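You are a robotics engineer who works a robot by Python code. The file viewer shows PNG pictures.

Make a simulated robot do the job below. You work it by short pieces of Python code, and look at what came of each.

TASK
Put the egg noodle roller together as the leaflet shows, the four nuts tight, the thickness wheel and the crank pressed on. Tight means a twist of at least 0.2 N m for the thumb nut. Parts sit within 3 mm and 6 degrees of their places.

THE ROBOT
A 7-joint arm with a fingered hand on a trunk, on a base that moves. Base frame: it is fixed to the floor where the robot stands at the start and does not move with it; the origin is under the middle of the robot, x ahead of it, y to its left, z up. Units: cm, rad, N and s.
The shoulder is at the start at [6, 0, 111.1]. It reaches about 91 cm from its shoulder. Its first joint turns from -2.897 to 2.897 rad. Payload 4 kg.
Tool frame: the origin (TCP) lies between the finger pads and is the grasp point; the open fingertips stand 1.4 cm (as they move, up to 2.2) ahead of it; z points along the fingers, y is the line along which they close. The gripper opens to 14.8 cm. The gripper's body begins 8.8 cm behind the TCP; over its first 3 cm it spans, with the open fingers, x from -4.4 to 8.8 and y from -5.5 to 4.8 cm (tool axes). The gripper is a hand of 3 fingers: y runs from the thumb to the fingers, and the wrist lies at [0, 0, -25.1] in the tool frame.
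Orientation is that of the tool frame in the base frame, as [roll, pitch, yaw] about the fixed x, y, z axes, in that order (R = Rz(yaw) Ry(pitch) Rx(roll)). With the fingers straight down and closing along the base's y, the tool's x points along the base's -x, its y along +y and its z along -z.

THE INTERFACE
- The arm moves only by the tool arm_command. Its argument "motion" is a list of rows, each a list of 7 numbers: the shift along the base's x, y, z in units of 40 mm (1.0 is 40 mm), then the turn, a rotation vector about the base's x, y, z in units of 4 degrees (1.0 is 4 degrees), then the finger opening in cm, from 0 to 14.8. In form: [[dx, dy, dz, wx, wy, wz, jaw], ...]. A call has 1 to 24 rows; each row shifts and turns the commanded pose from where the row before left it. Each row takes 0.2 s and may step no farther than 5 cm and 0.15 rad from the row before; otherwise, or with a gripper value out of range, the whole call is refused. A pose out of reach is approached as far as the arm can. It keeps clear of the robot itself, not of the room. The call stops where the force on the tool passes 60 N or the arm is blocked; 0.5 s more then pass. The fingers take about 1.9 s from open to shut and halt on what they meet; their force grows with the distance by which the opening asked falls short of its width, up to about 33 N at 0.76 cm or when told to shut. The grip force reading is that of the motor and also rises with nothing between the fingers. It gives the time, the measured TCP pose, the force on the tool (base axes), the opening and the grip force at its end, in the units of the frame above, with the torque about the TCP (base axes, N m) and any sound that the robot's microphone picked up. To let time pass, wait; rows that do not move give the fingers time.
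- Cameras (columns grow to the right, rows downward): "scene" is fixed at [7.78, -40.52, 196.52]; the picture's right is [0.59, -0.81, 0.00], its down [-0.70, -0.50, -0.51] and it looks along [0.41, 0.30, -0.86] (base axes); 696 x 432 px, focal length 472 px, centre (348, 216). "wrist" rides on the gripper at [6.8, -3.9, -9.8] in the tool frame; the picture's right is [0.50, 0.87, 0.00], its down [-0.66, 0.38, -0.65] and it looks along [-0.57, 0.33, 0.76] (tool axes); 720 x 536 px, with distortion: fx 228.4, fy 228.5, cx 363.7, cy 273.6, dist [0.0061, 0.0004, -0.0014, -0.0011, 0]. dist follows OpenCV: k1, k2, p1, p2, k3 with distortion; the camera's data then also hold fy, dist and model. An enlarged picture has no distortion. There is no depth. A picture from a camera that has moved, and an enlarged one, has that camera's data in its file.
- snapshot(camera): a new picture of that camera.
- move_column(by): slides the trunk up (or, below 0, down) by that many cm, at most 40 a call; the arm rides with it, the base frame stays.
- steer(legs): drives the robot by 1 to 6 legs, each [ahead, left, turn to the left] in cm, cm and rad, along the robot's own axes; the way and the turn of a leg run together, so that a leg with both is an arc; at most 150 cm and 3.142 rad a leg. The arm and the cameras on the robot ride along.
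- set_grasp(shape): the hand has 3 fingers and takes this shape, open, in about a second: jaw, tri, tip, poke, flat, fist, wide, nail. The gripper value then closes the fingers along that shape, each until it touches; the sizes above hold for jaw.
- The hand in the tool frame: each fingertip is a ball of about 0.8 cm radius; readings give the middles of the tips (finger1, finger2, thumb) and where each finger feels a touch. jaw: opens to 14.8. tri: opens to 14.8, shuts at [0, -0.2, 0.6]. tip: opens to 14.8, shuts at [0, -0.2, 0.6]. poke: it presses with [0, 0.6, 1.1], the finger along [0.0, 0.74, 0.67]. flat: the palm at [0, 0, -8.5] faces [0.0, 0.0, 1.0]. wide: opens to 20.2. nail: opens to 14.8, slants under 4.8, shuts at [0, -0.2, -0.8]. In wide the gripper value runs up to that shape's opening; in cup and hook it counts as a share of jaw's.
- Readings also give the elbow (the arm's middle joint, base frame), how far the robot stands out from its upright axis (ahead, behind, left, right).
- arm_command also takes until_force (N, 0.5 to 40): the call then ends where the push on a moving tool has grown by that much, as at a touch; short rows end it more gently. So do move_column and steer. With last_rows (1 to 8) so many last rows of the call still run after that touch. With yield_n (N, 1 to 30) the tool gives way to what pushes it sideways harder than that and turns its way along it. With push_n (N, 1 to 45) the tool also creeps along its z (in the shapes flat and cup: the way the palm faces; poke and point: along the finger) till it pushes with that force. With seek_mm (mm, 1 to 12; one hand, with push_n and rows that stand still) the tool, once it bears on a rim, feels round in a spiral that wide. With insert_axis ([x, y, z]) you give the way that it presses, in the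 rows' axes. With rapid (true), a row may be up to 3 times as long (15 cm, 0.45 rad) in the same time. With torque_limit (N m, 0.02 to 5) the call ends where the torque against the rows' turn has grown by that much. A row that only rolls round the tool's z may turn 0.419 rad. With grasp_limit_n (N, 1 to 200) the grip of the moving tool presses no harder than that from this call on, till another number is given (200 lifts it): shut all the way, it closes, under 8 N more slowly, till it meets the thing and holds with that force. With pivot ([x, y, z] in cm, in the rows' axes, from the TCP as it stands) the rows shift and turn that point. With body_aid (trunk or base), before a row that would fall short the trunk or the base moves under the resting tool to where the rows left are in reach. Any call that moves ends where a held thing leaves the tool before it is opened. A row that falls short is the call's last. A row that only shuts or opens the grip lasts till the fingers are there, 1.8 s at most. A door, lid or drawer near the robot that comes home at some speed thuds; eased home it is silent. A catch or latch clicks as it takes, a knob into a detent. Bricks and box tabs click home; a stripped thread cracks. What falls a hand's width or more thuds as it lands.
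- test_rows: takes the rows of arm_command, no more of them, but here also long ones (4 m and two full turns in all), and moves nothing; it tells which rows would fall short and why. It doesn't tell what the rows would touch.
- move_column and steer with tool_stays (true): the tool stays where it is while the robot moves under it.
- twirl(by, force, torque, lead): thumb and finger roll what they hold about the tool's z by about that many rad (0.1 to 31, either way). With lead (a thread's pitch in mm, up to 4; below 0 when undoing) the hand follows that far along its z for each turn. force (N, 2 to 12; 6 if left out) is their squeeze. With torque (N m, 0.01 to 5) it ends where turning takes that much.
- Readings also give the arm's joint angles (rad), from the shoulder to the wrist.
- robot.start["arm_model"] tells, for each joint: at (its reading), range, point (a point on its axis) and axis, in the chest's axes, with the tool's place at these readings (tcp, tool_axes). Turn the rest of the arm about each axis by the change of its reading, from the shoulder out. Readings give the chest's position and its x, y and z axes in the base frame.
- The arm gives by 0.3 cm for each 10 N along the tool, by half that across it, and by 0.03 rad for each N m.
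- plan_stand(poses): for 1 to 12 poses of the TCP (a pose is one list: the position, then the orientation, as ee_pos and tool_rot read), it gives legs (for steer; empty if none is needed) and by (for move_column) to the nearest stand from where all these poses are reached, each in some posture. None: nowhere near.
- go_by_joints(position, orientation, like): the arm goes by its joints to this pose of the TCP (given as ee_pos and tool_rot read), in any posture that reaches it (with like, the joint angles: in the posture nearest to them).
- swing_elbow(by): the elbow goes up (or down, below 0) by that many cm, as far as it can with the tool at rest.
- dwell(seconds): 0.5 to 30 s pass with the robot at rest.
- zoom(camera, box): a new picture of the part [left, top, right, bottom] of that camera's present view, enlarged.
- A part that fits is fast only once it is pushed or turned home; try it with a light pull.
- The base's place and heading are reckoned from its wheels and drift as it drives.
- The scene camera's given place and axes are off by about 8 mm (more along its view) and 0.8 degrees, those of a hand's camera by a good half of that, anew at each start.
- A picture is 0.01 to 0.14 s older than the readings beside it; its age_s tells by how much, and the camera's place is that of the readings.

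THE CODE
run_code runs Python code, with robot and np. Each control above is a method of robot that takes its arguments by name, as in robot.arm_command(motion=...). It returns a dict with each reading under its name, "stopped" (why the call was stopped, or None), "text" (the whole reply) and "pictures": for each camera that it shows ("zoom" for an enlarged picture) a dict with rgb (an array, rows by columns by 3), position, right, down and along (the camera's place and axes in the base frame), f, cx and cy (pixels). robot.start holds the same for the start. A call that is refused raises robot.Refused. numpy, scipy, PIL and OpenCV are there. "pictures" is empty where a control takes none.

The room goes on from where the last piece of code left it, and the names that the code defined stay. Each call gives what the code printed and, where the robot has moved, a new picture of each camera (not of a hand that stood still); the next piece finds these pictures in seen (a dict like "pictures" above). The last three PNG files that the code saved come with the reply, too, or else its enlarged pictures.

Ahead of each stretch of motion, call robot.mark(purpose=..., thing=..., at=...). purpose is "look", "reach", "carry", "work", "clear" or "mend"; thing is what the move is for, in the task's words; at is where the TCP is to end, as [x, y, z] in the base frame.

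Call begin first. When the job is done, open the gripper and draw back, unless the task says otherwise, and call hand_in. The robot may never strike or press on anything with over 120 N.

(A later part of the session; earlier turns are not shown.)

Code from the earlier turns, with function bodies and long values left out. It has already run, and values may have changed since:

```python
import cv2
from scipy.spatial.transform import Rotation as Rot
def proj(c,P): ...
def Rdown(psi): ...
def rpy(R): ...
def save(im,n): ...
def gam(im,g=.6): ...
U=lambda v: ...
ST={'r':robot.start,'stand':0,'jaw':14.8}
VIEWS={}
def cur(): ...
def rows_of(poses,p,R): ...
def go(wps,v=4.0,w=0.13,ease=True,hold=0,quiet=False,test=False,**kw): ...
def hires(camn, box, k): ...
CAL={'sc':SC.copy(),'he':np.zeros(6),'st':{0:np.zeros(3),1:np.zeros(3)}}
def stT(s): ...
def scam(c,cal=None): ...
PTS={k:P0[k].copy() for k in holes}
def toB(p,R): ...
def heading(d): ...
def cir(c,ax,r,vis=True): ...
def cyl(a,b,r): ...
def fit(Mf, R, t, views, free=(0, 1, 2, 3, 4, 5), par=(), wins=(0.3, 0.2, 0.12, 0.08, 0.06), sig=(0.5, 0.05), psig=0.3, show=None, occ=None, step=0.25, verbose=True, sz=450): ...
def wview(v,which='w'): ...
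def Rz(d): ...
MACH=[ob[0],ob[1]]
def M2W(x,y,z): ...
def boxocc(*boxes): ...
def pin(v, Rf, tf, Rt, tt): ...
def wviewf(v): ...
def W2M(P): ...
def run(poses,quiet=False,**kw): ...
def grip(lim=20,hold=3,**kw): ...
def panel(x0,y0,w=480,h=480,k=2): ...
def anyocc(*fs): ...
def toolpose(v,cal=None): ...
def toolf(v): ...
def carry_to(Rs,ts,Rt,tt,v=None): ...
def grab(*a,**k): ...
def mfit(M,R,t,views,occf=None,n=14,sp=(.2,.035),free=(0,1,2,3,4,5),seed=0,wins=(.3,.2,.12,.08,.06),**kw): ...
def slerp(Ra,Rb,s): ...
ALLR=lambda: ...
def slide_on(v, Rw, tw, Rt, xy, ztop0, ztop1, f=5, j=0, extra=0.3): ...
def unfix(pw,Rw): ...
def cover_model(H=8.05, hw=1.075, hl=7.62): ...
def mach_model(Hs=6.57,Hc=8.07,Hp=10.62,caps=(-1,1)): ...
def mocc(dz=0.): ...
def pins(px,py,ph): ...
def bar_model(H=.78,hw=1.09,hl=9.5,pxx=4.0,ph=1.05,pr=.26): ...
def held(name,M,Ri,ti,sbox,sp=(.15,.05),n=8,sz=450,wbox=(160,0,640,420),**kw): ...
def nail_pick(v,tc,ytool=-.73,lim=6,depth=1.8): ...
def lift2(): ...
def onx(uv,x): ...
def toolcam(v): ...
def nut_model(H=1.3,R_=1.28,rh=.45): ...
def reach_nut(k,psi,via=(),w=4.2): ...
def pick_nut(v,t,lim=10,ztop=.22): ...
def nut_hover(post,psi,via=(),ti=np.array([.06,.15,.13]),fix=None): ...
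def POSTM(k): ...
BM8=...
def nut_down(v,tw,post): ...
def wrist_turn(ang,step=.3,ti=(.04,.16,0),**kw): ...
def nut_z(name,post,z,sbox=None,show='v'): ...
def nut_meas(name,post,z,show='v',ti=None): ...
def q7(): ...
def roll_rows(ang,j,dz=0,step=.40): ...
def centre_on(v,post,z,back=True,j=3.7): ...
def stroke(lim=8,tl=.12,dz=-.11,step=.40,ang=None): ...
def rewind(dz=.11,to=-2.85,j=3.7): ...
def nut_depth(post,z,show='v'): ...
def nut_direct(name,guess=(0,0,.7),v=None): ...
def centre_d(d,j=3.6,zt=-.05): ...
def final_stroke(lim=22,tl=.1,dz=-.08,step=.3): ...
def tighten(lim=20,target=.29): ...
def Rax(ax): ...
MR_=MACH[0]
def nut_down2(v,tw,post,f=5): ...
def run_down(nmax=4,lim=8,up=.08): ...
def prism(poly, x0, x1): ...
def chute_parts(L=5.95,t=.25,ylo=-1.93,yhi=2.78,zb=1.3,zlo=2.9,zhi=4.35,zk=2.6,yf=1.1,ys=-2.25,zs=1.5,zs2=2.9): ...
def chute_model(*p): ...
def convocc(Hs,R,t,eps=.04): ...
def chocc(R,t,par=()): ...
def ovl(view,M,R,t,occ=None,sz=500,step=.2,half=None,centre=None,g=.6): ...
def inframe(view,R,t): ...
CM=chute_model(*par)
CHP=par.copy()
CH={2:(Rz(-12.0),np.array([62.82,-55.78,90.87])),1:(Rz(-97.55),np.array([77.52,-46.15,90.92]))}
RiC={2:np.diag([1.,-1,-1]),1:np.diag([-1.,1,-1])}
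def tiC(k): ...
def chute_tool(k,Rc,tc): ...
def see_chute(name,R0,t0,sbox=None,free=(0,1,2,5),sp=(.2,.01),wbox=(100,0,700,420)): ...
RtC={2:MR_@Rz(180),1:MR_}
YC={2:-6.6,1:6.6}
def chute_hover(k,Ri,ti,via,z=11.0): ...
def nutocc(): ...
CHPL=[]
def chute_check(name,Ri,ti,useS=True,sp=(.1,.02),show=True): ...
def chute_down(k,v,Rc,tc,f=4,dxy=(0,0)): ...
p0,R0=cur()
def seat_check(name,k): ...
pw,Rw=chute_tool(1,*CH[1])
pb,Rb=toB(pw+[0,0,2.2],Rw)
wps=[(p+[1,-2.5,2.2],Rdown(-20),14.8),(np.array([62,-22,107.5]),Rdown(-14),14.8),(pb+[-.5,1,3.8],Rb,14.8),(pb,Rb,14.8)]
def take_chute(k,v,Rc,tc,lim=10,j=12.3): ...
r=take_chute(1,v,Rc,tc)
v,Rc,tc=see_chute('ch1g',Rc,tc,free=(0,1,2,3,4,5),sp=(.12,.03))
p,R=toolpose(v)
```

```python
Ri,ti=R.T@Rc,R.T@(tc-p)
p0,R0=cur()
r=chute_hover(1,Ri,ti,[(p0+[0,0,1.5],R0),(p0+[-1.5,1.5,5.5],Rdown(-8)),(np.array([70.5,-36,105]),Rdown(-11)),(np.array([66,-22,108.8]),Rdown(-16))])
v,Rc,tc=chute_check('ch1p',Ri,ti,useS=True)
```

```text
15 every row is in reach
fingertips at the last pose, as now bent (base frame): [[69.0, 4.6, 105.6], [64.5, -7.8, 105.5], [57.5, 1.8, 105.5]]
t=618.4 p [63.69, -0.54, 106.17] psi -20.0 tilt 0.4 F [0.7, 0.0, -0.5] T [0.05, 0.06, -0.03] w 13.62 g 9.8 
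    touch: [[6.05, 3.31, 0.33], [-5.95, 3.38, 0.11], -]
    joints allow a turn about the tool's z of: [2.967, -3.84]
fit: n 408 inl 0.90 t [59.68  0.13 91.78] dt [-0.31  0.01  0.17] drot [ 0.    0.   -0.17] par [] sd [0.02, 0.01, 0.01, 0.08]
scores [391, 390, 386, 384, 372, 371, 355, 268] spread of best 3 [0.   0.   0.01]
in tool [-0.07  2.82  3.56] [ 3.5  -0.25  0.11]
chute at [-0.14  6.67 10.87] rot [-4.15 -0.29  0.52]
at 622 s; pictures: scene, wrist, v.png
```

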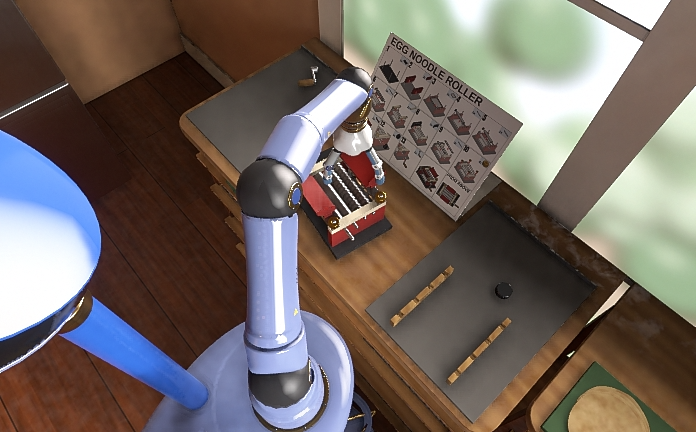

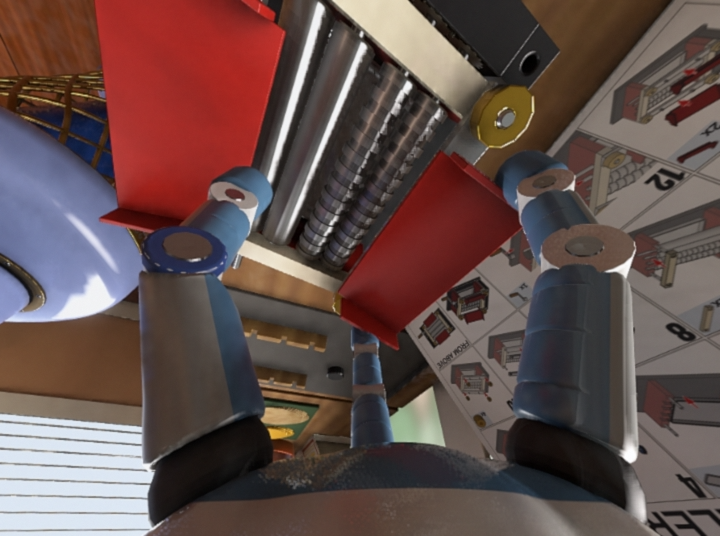

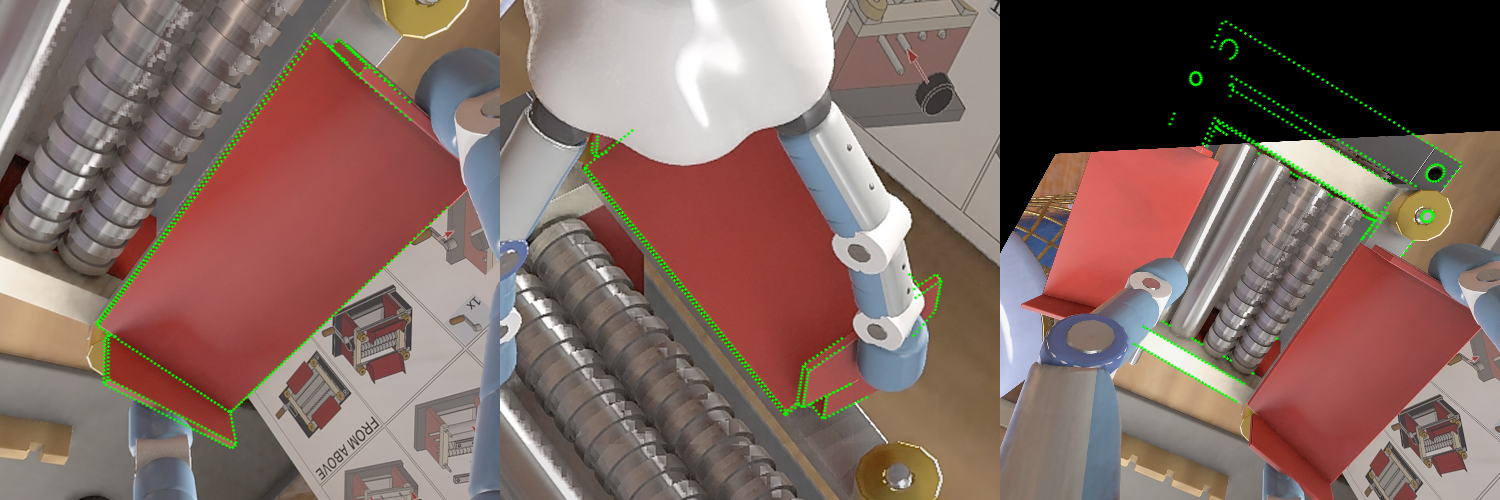

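```python
p,R=toolf(v);Ri,ti=R.T@Rc,R.T@(tc-p)
v,Rc,tc=chute_check('ch1p2',Ri,ti,useS=True,sp=(.06,.015),show=False)
p,R=toolf(v);Ri,ti=R.T@Rc,R.T@(tc-p)
def chute_down(k,v,Rc,tc,f=4,dxy=(0,0)):
    pn,Rn=carry_to(Rc,tc,RtC[k],M2W(dxy[0],YC[k]+dxy[1],10.3),v);j=ST['jaw'];p0,R0=cur()
    r=run([((p0+pn)/2+[0,0,.15],slerp(R0,Rn,.5),j),(pn+[0,0,.25],Rn,j),(pn+[0,0,.05],Rn,j)]+[(pn-[0,0,z],Rn,j) for z in np.linspace(.1,1.35,9)],until_force=f)
    print('foot at about %.2f (seat 9.03)'%(10.3-(pn[2]-r['ee_pos'][2])),r['fingertips']);return r
r=chute_down(1,v,Rc,tc)
v,Rc,tc=chute_check('ch1q',Ri,ti,sp=(.15,.04))
```

```text
fit: n 402 inl 0.88 t [59.67  0.13 91.79] dt [-0.31  0.01  0.18] drot [ 0.   0.  -0.2] par [] sd [0.02, 0.01, 0.01, 0.09]
scores [373, 372, 371, 371, 368, 368, 362, 292] spread of best 3 [0.   0.01 0.01]
in tool [-0.06  2.81  3.55] [ 0.    0.09 -0.04]
chute at [-0.14  6.68 10.88] rot [-4.14 -0.19  0.6 ]
t=631.2 p [63.39, -0.57, 104.16] psi -20.9 tilt 3.9 F [1.5, -0.5, -0.9] T [-0.02, -0.06, 0.01] w 12.8 g 10.7 
    touch: [[6.0, 3.2, 0.59], [-6.04, 3.19, 0.66], -]
    joints allow a turn about the tool's z of: [2.967, -4.538]
foot at about 9.08 (seat 9.03) [[6.48, 3.16, 0.72], [-6.37, 3.09, 0.72], [-0.1, -6.26, 0.82]]
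fit: n 374 inl 0.89 t [59.73  0.09 91.83] dt [-0.26 -0.02  0.22] drot [ 0.    0.   -0.22] par [] sd [0.02, 0.01, 0.01, 0.08]
scores [345, 344, 341, 340, 273, 238, 234, 200] spread of best 3 [0. 0. 0.]
in tool [-0.08  3.    3.45] [-6.   -0.04 -0.1 ]
chute at [0.05 6.66 9.1 ] rot [ 6.1   0.05 -0.08]
at 631 s; pictures: scene, wrist, v.png
```

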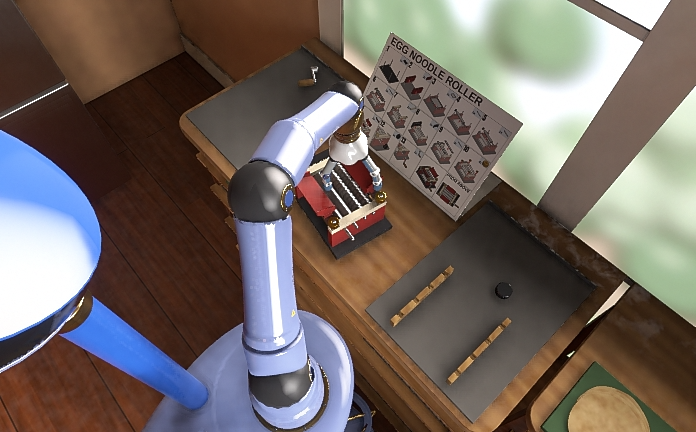

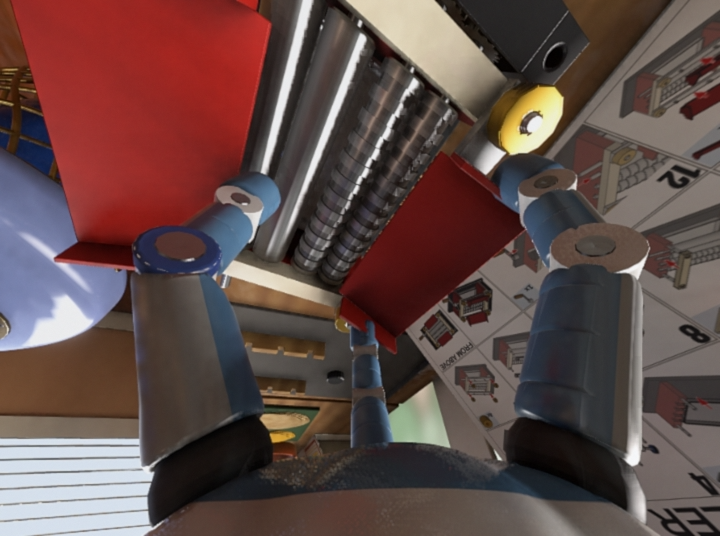

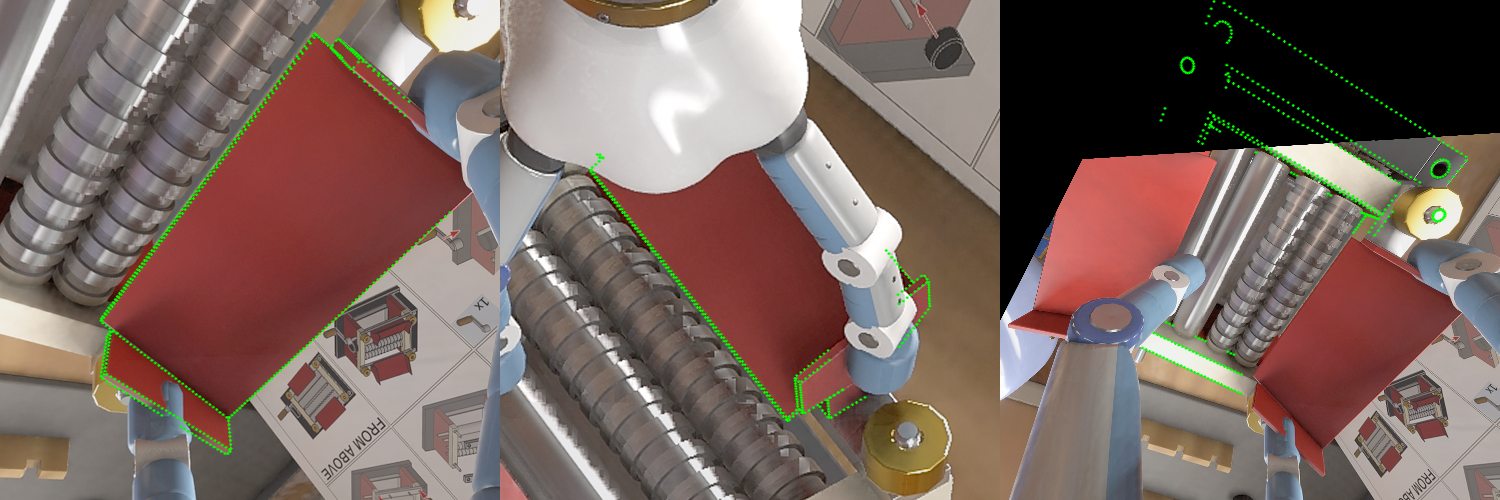

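```python
p0,R0=cur();pv=np.array([0,3.2,.7]);Rl=Rdown(heading(R0[:,1]));pl=p0+R0@pv-Rl@pv
robot.mark(purpose='clear',thing='chute',at=(pl+[0,0,3]).tolist())
r=run([((p0+pl)/2,slerp(R0,Rl,.5),ST['jaw']),(pl,Rl,13.9),(pl,Rl,14.8),(pl+[0,0,.8],Rl,14.8),(pl+[0,0,2.6],Rl,14.8)])
v,Rc,tc=seat_check('ch1r',1)
Rc2,tc2=mfit(CM,*CHPL[0],[wviewf(v)],occf=lambda R,t:chocc(R,t,CHP),n=4,sp=(.05,.01),wins=(.2,.1,.06,.04),step=.12)
print('front chute',W2M(tc2),np.degrees(Rot.from_matrix(MR_.T@Rc2@RtC[2].T@MR_).as_rotvec()))
```

```text
t=633.2 p [63.46, -0.5, 106.94] psi -20.8 tilt 0.2 F [0.1, 0.1, 0.9] T [-0.04, 0.0, -0.03] w 14.72 g 0.1 
    joints allow a turn about the tool's z of: [2.967, -3.84]
fit: n 446 inl 0.96 t [59.74  0.13 91.85] dt [-0.24  0.01  0.24] drot [ 0.    0.   -0.16] par [] sd [0.02, 0.01, 0.01, 0.07]
scores [399, 398, 398, 398, 396, 391, 278, 275] spread of best 3 [0.04 0.06 0.08]
chute at [0.03 6.7  8.89] rot [-0.29 -0.72 -0.12]
scores [145, 143, 142, 106] spread of best 3 [0.01 0.01 0.03]
front chute [ 0.02 -6.44  8.95] [-0.28 -0.09 -0.09]
at 633 s; pictures: scene, wrist, v.png
```

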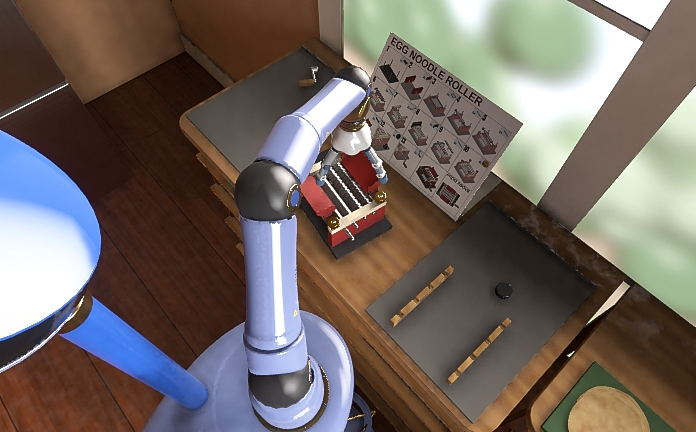

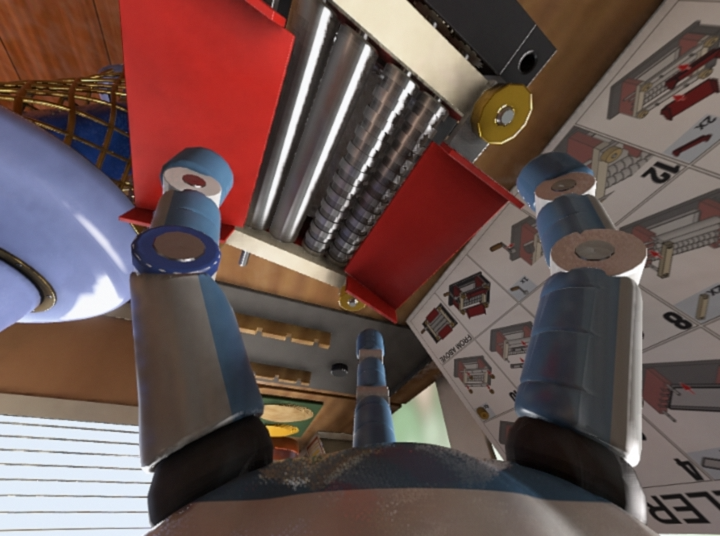

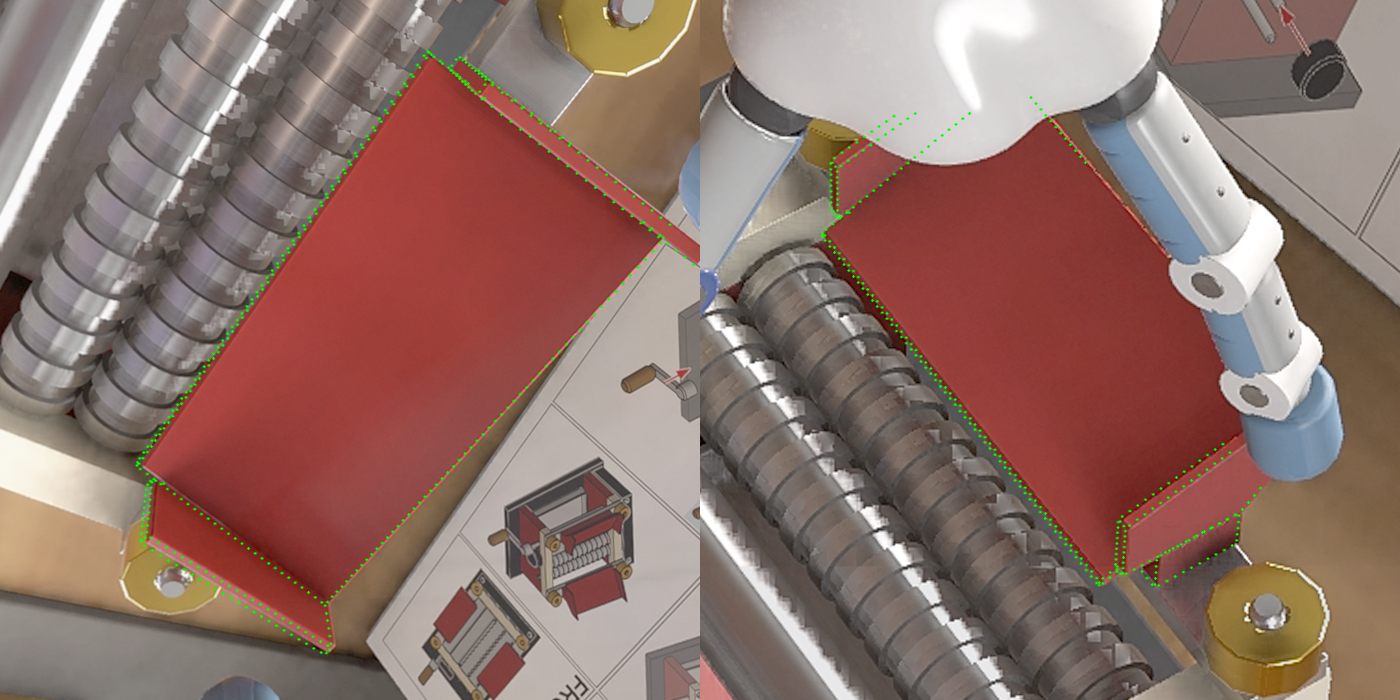

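```python
CHPL.append((RtC[1],M2W(0,6.62,9.03)))
def wheel_model(Rr=1.7,H=1.6,Rt=1.62): return [cir([0,0,0],[0,0,1],Rt),cir([0,0,-H],[0,0,1],Rr,'near'),cyl([0,0,-H+.1],[0,0,-.1],Rr)]
vS=grab('whS',wbox=None,sbox=(485,272,525,310))
Vw=[wview(VIEWS['whb']),wview(vS,'s'),wview(VIEWS['ch1g'])]
Rq,tq,pw_=fit(wheel_model,np.eye(3),PTS['wheel'],Vw[:2],free=(0,1,2),par=(1.7,1.6,1.66),step=.1,wins=(.4,.25,.15,.1,.06))
save(np.hstack([ovl(w,wheel_model(*pw_),Rq,tq,None,450,.2,2.6) for w in Vw]),'v')
im=panel(0,0,10,10) if False else None
v_=VIEWS['FLm'];imL,cL=hires('wrist',(480,60,720,300),4);save(gam(imL,.7),'v2')
def Rside(camdir):
    z=-MR_[:,0];f=U(camdir);f=U(f-z*(f@z));g=np.cross(z,f);a=np.radians(-30)
    x=np.cos(a)*f-np.sin(a)*g;return np.c_[x,np.cross(z,x),z]
for nm,cd in (('robot',-MR_[:,1]),('upaway',MR_@[0,.5,.866])):
    Rs=Rside(cd);print(nm,Rs@U([.866,-.5,0]),cd)
    pb,Rb=toB(M2W(14,-1.5,6.2),Rs);print(robot.plan_stand(poses=[list(map(float,pb))+list(map(float,rpy(Rb)))]))
```

```text
fit: n 423 inl 0.71 t [ 64.06 -45.54  92.58] dt [-0.1  -0.06  0.07] drot [0. 0. 0.] par [1.86 1.6  1.69] sd [0.01, 0.01, 0.02, 0.01, 0.9, 0.01]
robot [-0.93  0.36 -0.  ] [-0.93  0.36 -0.  ]
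{'stopped': None, 'text': 'legs: []\nby: 0.0', 'legs': [], 'by': 0.0, 'pictures': {}}
upaway [ 0.47 -0.18  0.87] [ 0.47 -0.18  0.87]
{'stopped': None, 'text': 'legs: []\nby: 0.0', 'legs': [], 'by': 0.0, 'pictures': {}}
at 633 s; pictures: scene, wrist, v.png, v2.png
```

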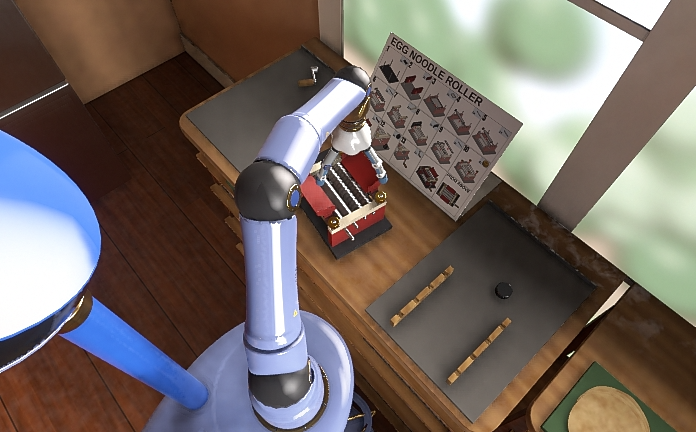

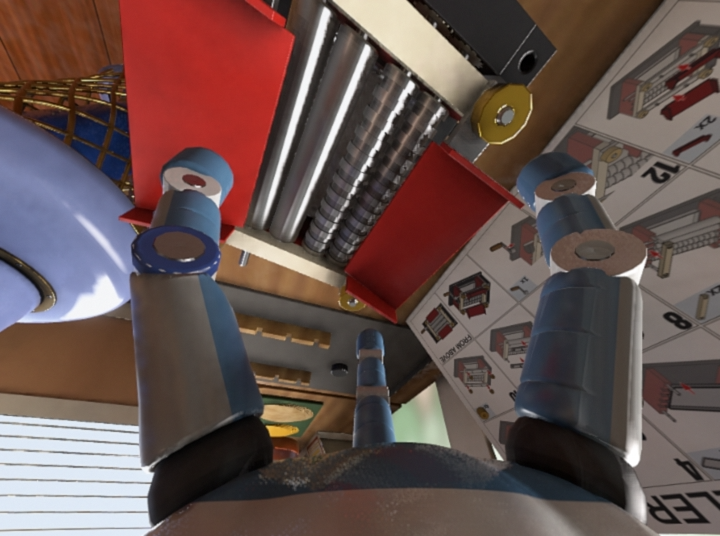

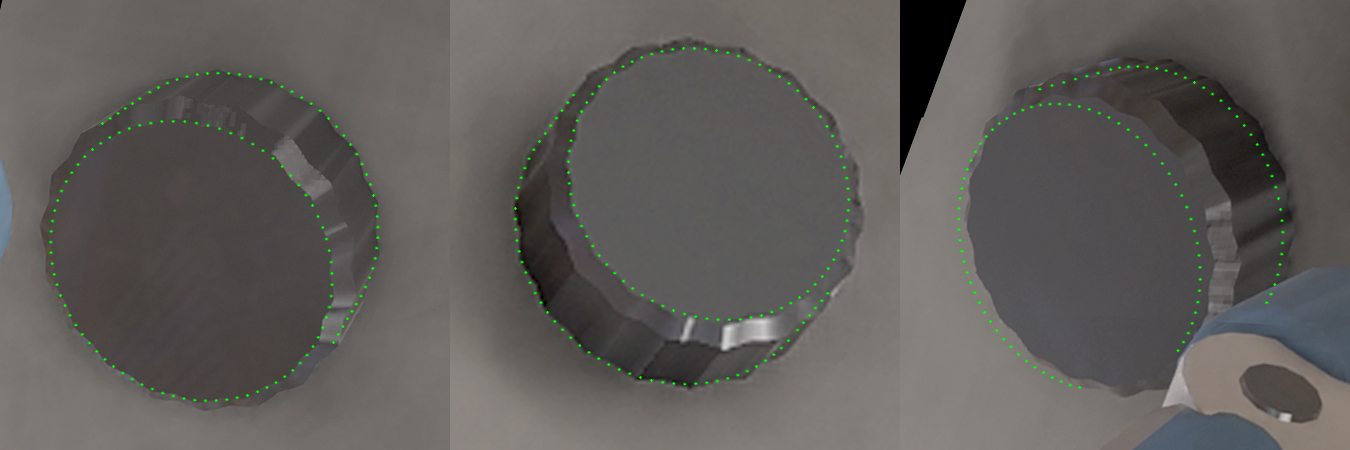

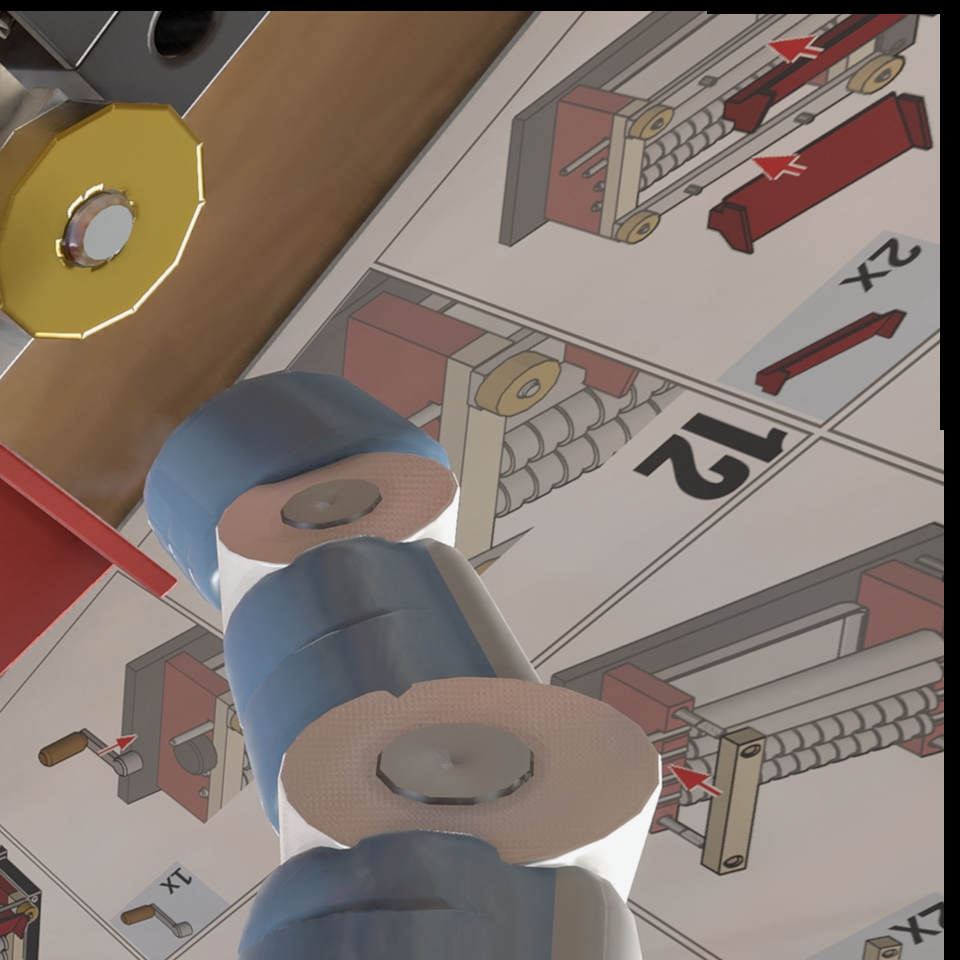

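```python
vH=grab('hand',wbox=None,sbox=(315,55,395,185))
p,R=toolpose(vH);c=scam(vH['sc']);im=vH['si'].copy()
for z in (-10,-13,-16,-19,-22,-25,-28):
    P=p+R@[0,0,z];d=U(np.cross(P-c['position'],R[:,2]))
    for rr in (-5,-4,-3,0,3,4,5):
        u=proj(c,np.array([P+d*rr]))[0];cv2.circle(im,(int(u[0]),int(u[1])),2,(0,255,0) if abs(rr)!=4 else (255,0,0),-1)
save(im,'v')
PTS['wheel']=np.array([64.06,-45.54,92.57])
def tiltR(Rs,deg):
    ax=U(np.cross(Rs[:,2],[0,0,-1]));return Rot.from_rotvec(np.radians(deg)*ax).as_matrix()@Rs
Tup=Rot.from_rotvec(np.radians(90)*U(np.cross([0,0,-1],-MR_[:,0]))).as_matrix()   # wheel: lying -> on shaft
for nm,cd in (('robot',-MR_[:,1]),('upaway',MR_@[0,.5,.866])):
    Rs=tiltR(Rside(cd),4);Rp=Tup.T@Rs;print(nm,heading(Rp[:,1]),Rp[:,2])
    pp,Rpb=toB(PTS['wheel']+[0,0,-.2],Rp);ps,Rsb=toB(M2W(14.5,-1.5,6.2),Rs)
    p0,R0=cur();way=[(p0+[0,-10,2],slerp(R0,Rpb,.3),10),(pp+[0,0,5],Rpb,5),(pp,Rpb,5),(pp+[-1,3,6],slerp(Rpb,Rsb,.1),0),((pp+ps)/2+[0,0,8],slerp(Rpb,Rsb,.55),0),(ps+[-1,-3,2],slerp(Rpb,Rsb,.92),0),(ps,Rsb,0),(ps+Rsb[:,2]*3.5,Rsb,0)]
    print(robot.test_rows(motion=rows_of(way,p0,R0))['text'])
```

```text
robot 38.64742770412717 [-0.03 -0.06 -1.  ]
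every row is in reach
fingertips at the last pose, as now bent (base frame): [[51.6, -6.5, 104.7], [62.9, -11.4, 97.7], [51.2, -7.5, 90.5]]
upaway -81.23220892437551 [-0.03 -0.06 -1.  ]
every row is in reach
fingertips at the last pose, as now bent (base frame): [[62.9, -11.4, 97.6], [51.2, -7.5, 90.4], [51.5, -6.6, 104.7]]
at 633 s; pictures: scene, wrist, v.png
```

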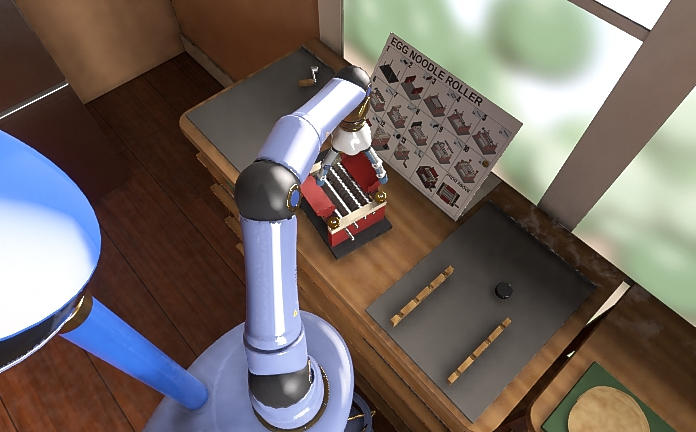

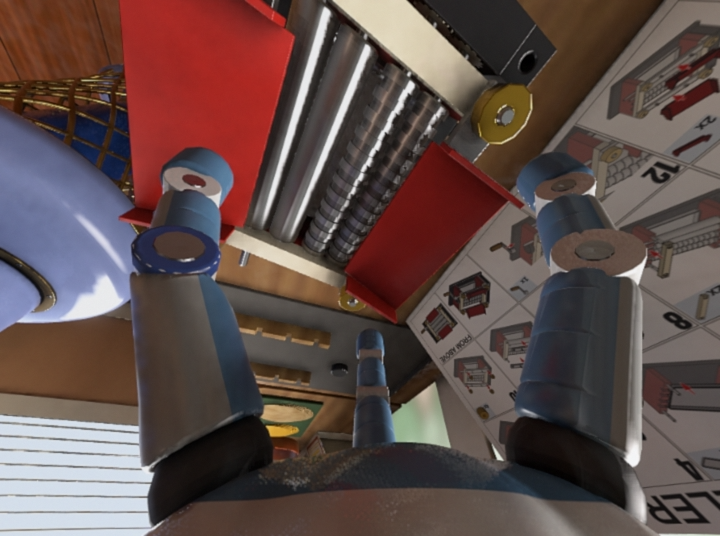

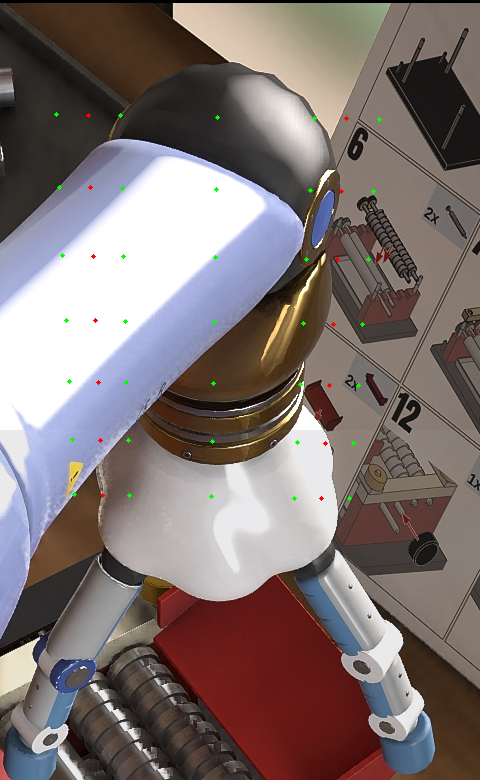

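```python
RsW=tiltR(Rside(MR_@[0,.5,.866]),4);RpW=Tup.T@RsW
WP=(1.9,1.7,1.68);WM=[cir([0,0,0],[0,0,1],1.68),cir([0,0,-1.65],[0,0,1],1.88,'near'),cyl([0,0,-1.6],[0,0,-.35],1.88)]
pb,Rb=toB(PTS['wheel']+[0,0,1.8],RpW);p0,R0=cur()
robot.mark(purpose='reach',thing='thickness wheel',at=(pb-[0,0,1.8]).tolist())
wps=[(p0+[0,-2.5,1.3],Rdown(-23),14.0),(np.array([64.3,-22,107.5]),Rdown(-52),8.5),(pb+[0,1,4],Rb,5.6),(pb,Rb,5.4)]
r=go(wps,v=3.8);print(r['fingertips'])
v=grab('whh',wbox=(260,140,480,340),wk=4,sbox=(470,255,540,320))
Rq,tq=mfit(WM,np.eye(3),PTS['wheel'],[wview(v)],free=(0,1,2),n=6,sp=(.12,.01),step=.1,sig=(.12,.05),wins=(.4,.25,.15,.1))
p,R=toolpose(v);print(tq,'in tool',R.T@(tq-p))
save(np.hstack([ovl(wview(v),WM,Rq,tq,None,450,.2,3.2),ovl(wview(v,'s'),WM,Rq,tq,None,450,.2,3.2)]),'v')
```

```text
t=636.6 p [64.77, -44.87, 94.28] psi -80.9 tilt 3.9 F [-0.7, -0.4, -0.7] T [0.01, -0.01, -0.04] w 5.5 g 0.0 
    joints allow a turn about the tool's z of: [2.618, -4.538]
[[2.98, 1.78, 0.66], [-3.05, 1.78, 0.59], [0.03, -3.5, 0.63]]
scores [45, 45, 45, 45, 45, 45] spread of best 3 [0. 0. 0.]
[ 64.02 -45.4   92.54] in tool [ 0.11 -0.22  1.74]
at 637 s; pictures: scene, wrist, v.png
```

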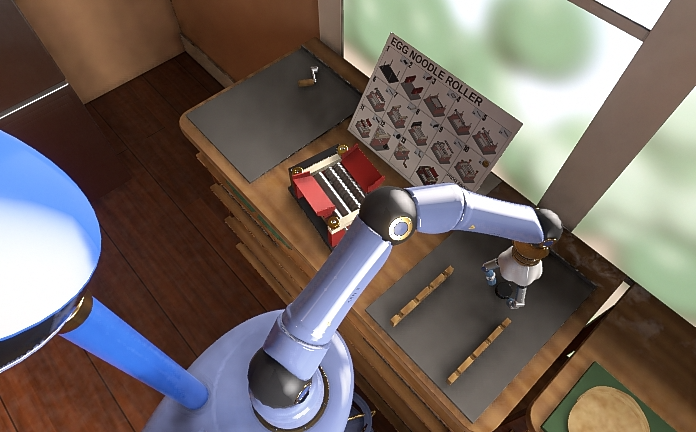

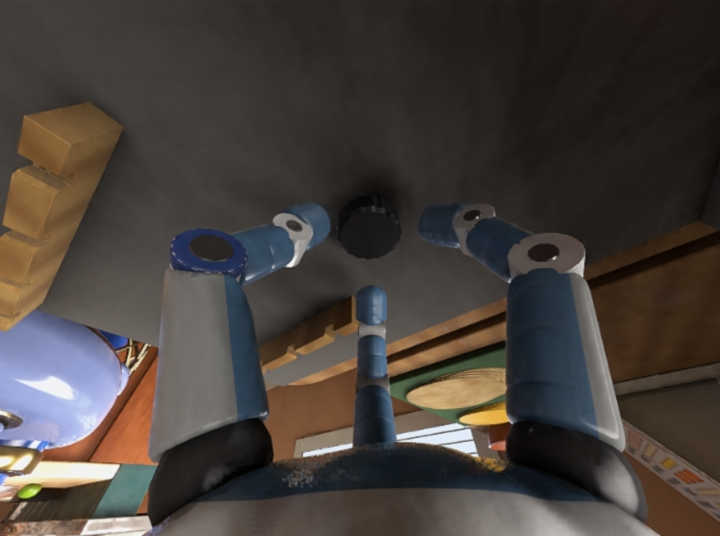

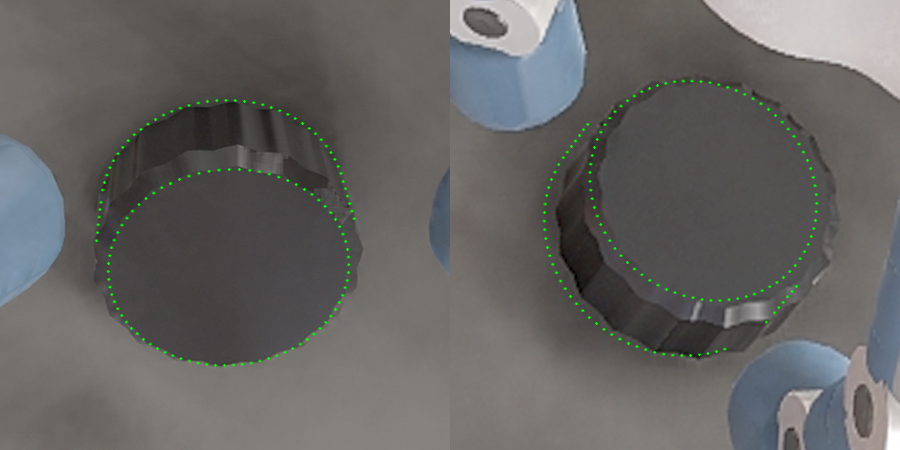

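```python
p0,R0=cur();S_=stT(CAL['st'][ST['stand']])[0]
pn=p0+S_.T@(tq-R@np.array([0,0,-.1])-p);dz=p0[2]-pn[2]
r=run([(pn+[0,0,dz*s],R0,5.2) for s in(.75,.45,.2,.08,0)],until_force=3)
r=grip(22,3)
v=grab('whg',wbox=(300,170,440,310),wk=6,sbox=(470,255,540,320))
p,R=toolpose(v)
Rq,tq=mfit(WM,np.eye(3),p+R@[0,0,-.1],[wview(v)],free=(0,1,2),n=6,sp=(.12,.01),step=.1,sig=(.12,.05),wins=(.3,.2,.15,.1))
print(tq,'in tool',R.T@(tq-p))
save(np.hstack([ovl(wview(v),WM,Rq,tq,None,450,.2,3.2),ovl(wview(v,'s'),WM,Rq,tq,None,450,.2,3.2)]),'v')
```

```text
t=637.9 p [64.76, -44.75, 92.53] psi -80.6 tilt 4.0 F [-0.7, 0.2, 0.0] T [-0.01, 0.0, -0.04] w 5.16 g 0.2 
    joints allow a turn about the tool's z of: [2.618, -4.538]
t=639.4 p [64.75, -44.76, 92.54] psi -80.6 tilt 4.0 F [-0.2, 0.2, 0.1] T [0.02, 0.01, 0.0] w 3.4 g 22.0 
    mean force: [0.05, 0.09, 0.21]
    touch: [[1.74, 1.0, 0.47], [-1.61, 1.04, 0.33], [0.0, -1.78, 0.41]]
    joints allow a turn about the tool's z of: [2.618, -4.538]
tips [[2.08, 1.03, 0.48], [-2.0, 1.15, 0.51], [0.01, -2.19, 0.56]]
scores [32, 29, 29, 29, 29, 28] spread of best 3 [0.17 0.13 0.18]
[ 64.13 -45.55  92.82] in tool [ 0.1   0.17 -0.22]
at 639 s; pictures: scene, wrist, v.png
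```

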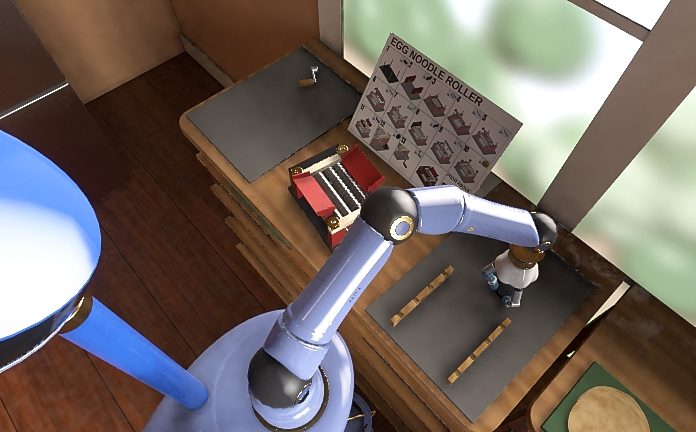

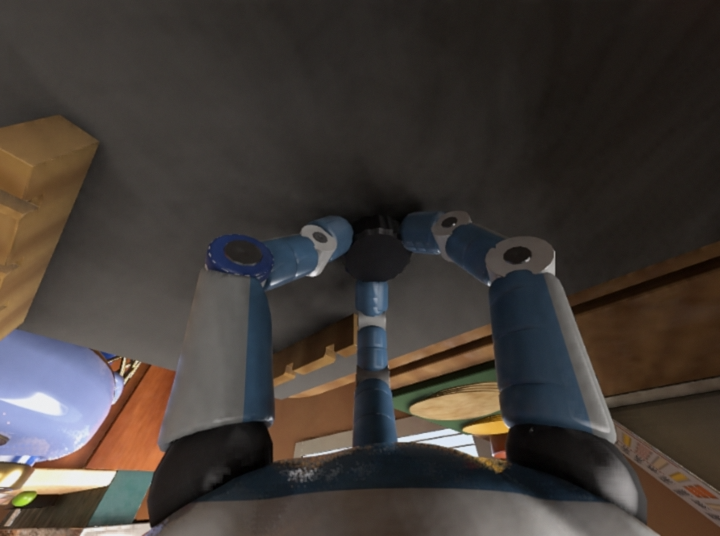

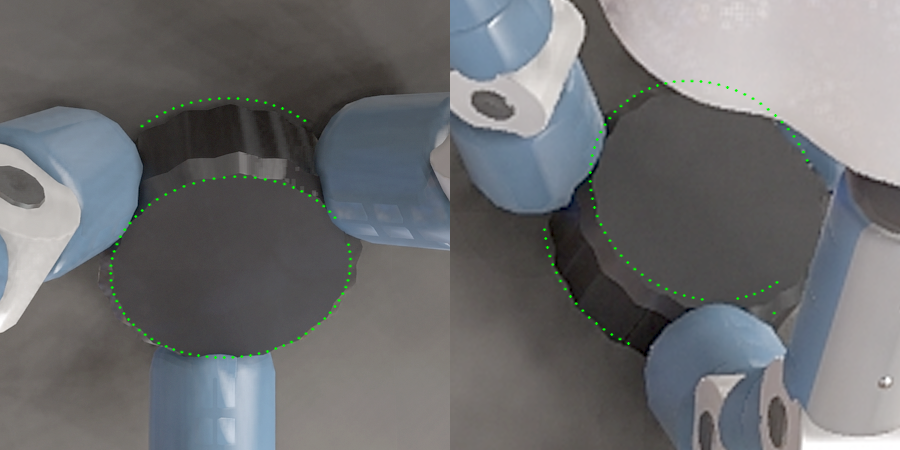

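```python
p,R=toolpose(v);RiW=R.T@np.eye(3);tiW=np.array([.05,.1,-.12])
# wheel frame: z = outer face normal
Rw=Tup@R
pw=M2W(15.3,-1.5,6.2)-Rw@tiW;pb,Rb=unfix(pw,Rw);p0,R0=cur()
robot.mark(purpose='carry',thing='thickness wheel',at=(pb+Rb[:,2]*3.4).tolist())
wps=[(p0+[0,0,2],R0),(p0+[-1.5,4,8],slerp(R0,Rb,.15)),(np.array([57.5,-27,104.]),slerp(R0,Rb,.58)),(pb+[-.6,-3,2.5],slerp(R0,Rb,.92)),(pb,Rb)]
go(wps,test=True)
r=go(wps,v=3.2,w=.11);print(r['joint angles'],r['elbow'])
def side_check(name,Ri,ti,sbox=(300,190,400,290)):
    v=grab(name,wbox=(40,0,700,440),wk=3,sbox=sbox);p,R=toolpose(v)
    oc=anyocc(mocc(),nutocc(),boxocc((R@Ri,p+R@ti,[-2,-2,-1.8],[2,2,.1])),*[chocc(*q,CHP) for q in CHPL])
    Rf,tf=fit(BM8,*MACH,[wview(v)],step=.15,occ=oc,free=(0,1,2,3,4,5),sig=(.5,.006),wins=(.6,.4,.3,.2,.12,.08,.06));pin(v,Rf,tf,*MACH)
    return v,oc
v,oc=side_check('whp',RiW,tiW)
SH=[cyl([9.5,-1.5,6.2],[11.05,-1.5,6.2],.38),cir([11.1,-1.5,6.2],[1,0,0],.3),cyl([9.5,-4.1,6.2],[13.15,-4.1,6.2],.38),cir([13.2,-4.1,6.2],[1,0,0],.3),cir([9.85,1.5,6.2],[1,0,0],.3),cir([9.85,4.1,6.2],[1,0,0],.3)]
save(np.hstack([ovl(wviewf(v),BM8+SH,*MACH,oc,700,.3,9,M2W(11,-1,6)),ovl(wview(v,'s'),BM8+SH,*MACH,oc,700,.3,6,M2W(12,-2,6))]),'v')
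```

```text
14 every row is in reach
fingertips at the last pose, as now bent (base frame): [[55.8, -13.2, 98.2], [52.5, -12.1, 96.1], [52.6, -11.9, 100.1]]
t=643.2 p [53.44, -12.86, 98.14] psi -27.7 tilt 85.9 F [0.8, 0.3, -0.3] T [-0.02, 0.02, 0.04] w 3.33 g 22.2 
    touch: [[1.62, 1.08, 0.44], [-1.51, 1.21, 0.44], [-0.01, -1.51, 0.5]]
    joints allow a turn about the tool's z of: [3.491, -2.443]
[0.37, 0.82, -0.182, 2.278, 1.449, 1.637, -0.485] [41.74, -30.16, 131.67]
fit: n 891 inl 0.95 t [59.64  0.11 91.6 ] dt [-0.35 -0.01 -0.02] drot [0.3  0.29 0.74] par [] sd [0.02, 0.02, 0.01, 0.04, 0.07, 0.1]
at 643 s; pictures: scene, wrist, v.png
```

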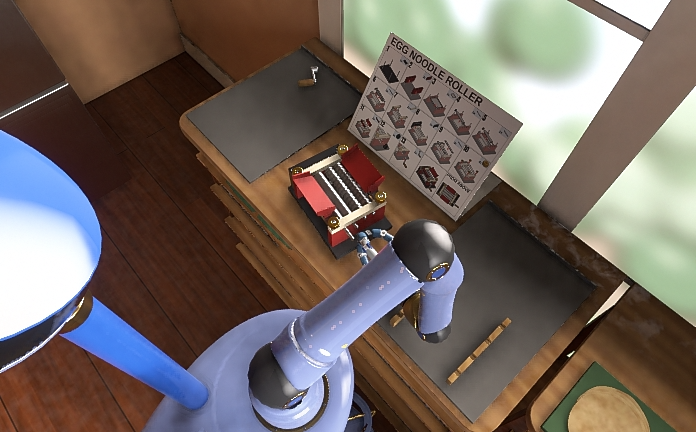

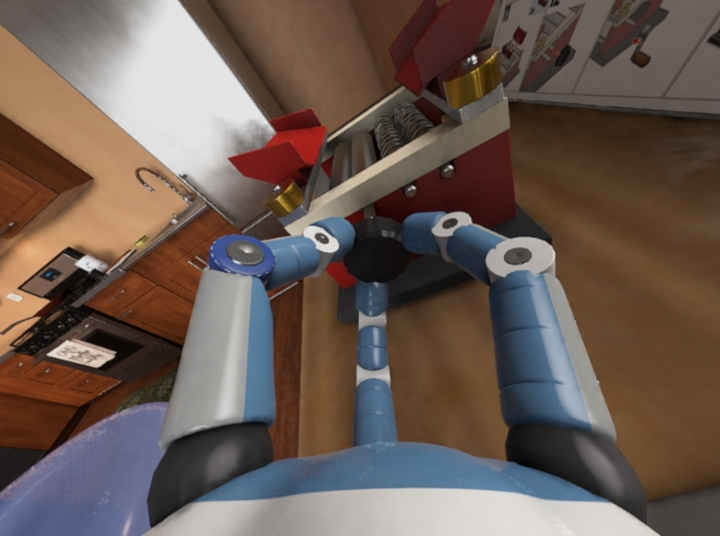

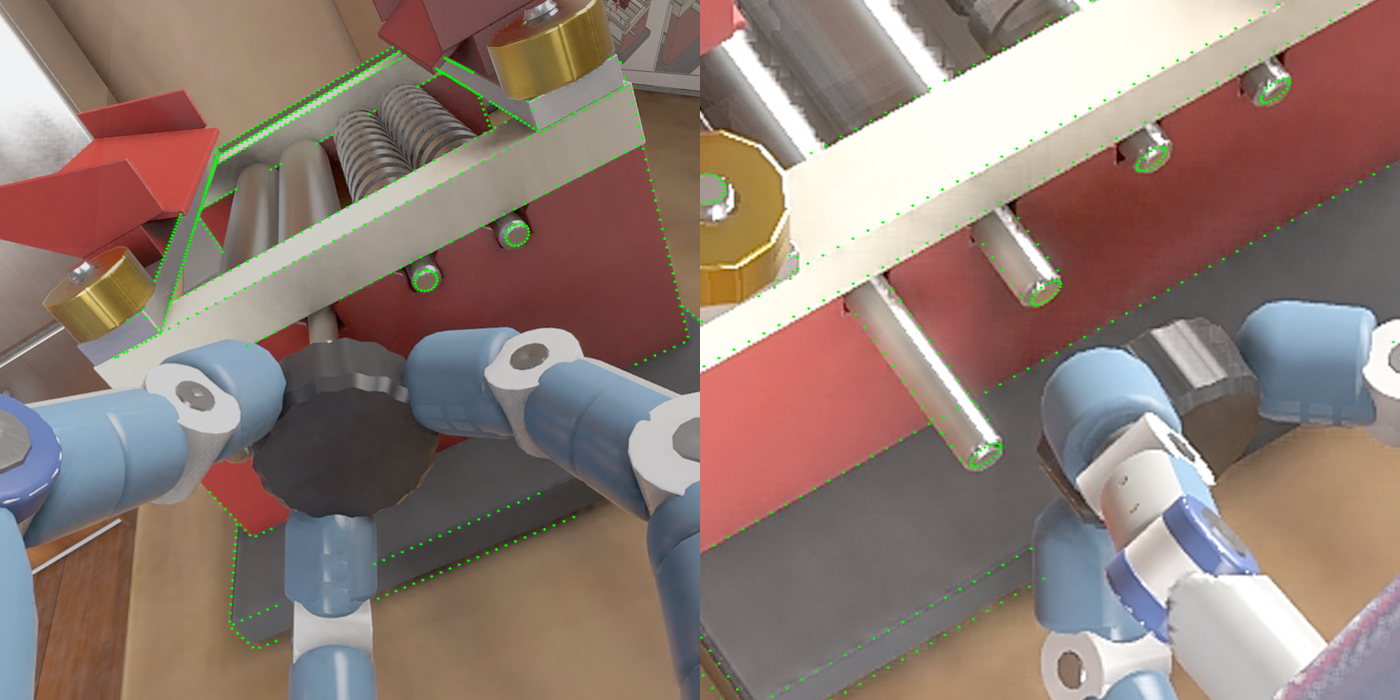

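```python
im,c=hires('wrist',(310,180,450,320),6);v2=dict(v,wi=im,wc=c)
p,R=toolf(v);print('TCP',W2M(p),'axis',MR_.T@R[:,2])
WM2=WM+[cir([0,0,-.3],[0,0,1],1.9,'rim')]
Vv=[wviewf(v2),wview(v,'s')]
Rq,tq=mfit(WM2,R@RiW,p+R@tiW,Vv,n=10,sp=(.1,.03),step=.08,sig=(.15,.04),wins=(.25,.15,.1,.08))
print('wheel top',W2M(tq),'bore',W2M(tq-Rq[:,2]*1.7),'axis',MR_.T@Rq[:,2],'in tool',R.T@(tq-p))
Rq1,tq1=mfit(WM2,R@RiW,p+R@tiW,Vv,n=10,sp=(.1,.03),free=(0,1,2),step=.08,sig=(.15,.04),wins=(.25,.15,.1,.08))
print('wheel top',W2M(tq1),'bore',W2M(tq1-Rq1[:,2]*1.7),'axis',MR_.T@Rq1[:,2],'in tool',R.T@(tq1-p))
S2=[cyl([-1.55,0,0],[-.1,0,0],.38),cir([0,0,0],[1,0,0],.3),cir([-.08,0,0],[1,0,0],.38,'rim')]
_,ts=fit(S2,MR_,M2W(11.1,-1.5,6.2),Vv,free=(0,1,2),step=.05,sig=(.1,.01),wins=(.15,.1,.05),occ=boxocc((Rq,tq,[-1.9,-1.9,-1.75],[1.9,1.9,0])))
print('shaft end',W2M(ts))
save(np.hstack([ovl(w,WM2,Rq,tq,None,600,.15,3.5) for w in Vv]),'v')
```

```text
TCP [15.   -1.57  6.55] axis [-1.    0.01 -0.07]
scores [87, 87, 86, 86, 85, 85, 85, 82] spread of best 3 [0.   0.02 0.02]
wheel top [15.17 -1.4   6.27] bore [13.47 -1.44  6.21] axis [1.   0.02 0.04] in tool [-0.    0.33 -0.14]
scores [99, 98, 97, 97, 97, 96, 96, 95] spread of best 3 [0.   0.01 0.01]
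wheel top [15.12 -1.45  6.2 ] bore [13.42 -1.42  6.2 ] axis [ 1.   -0.01  0.  ] in tool [-0.08  0.37 -0.08]
fit: n 166 inl 0.98 t [54.49 -9.69 97.79] dt [-0.07 -0.01 -0.02] drot [0. 0. 0.] par [] sd [0.14, 0.09, 0.3]
shaft end [11.13 -1.56  6.18]
at 643 s; pictures: v.png
```

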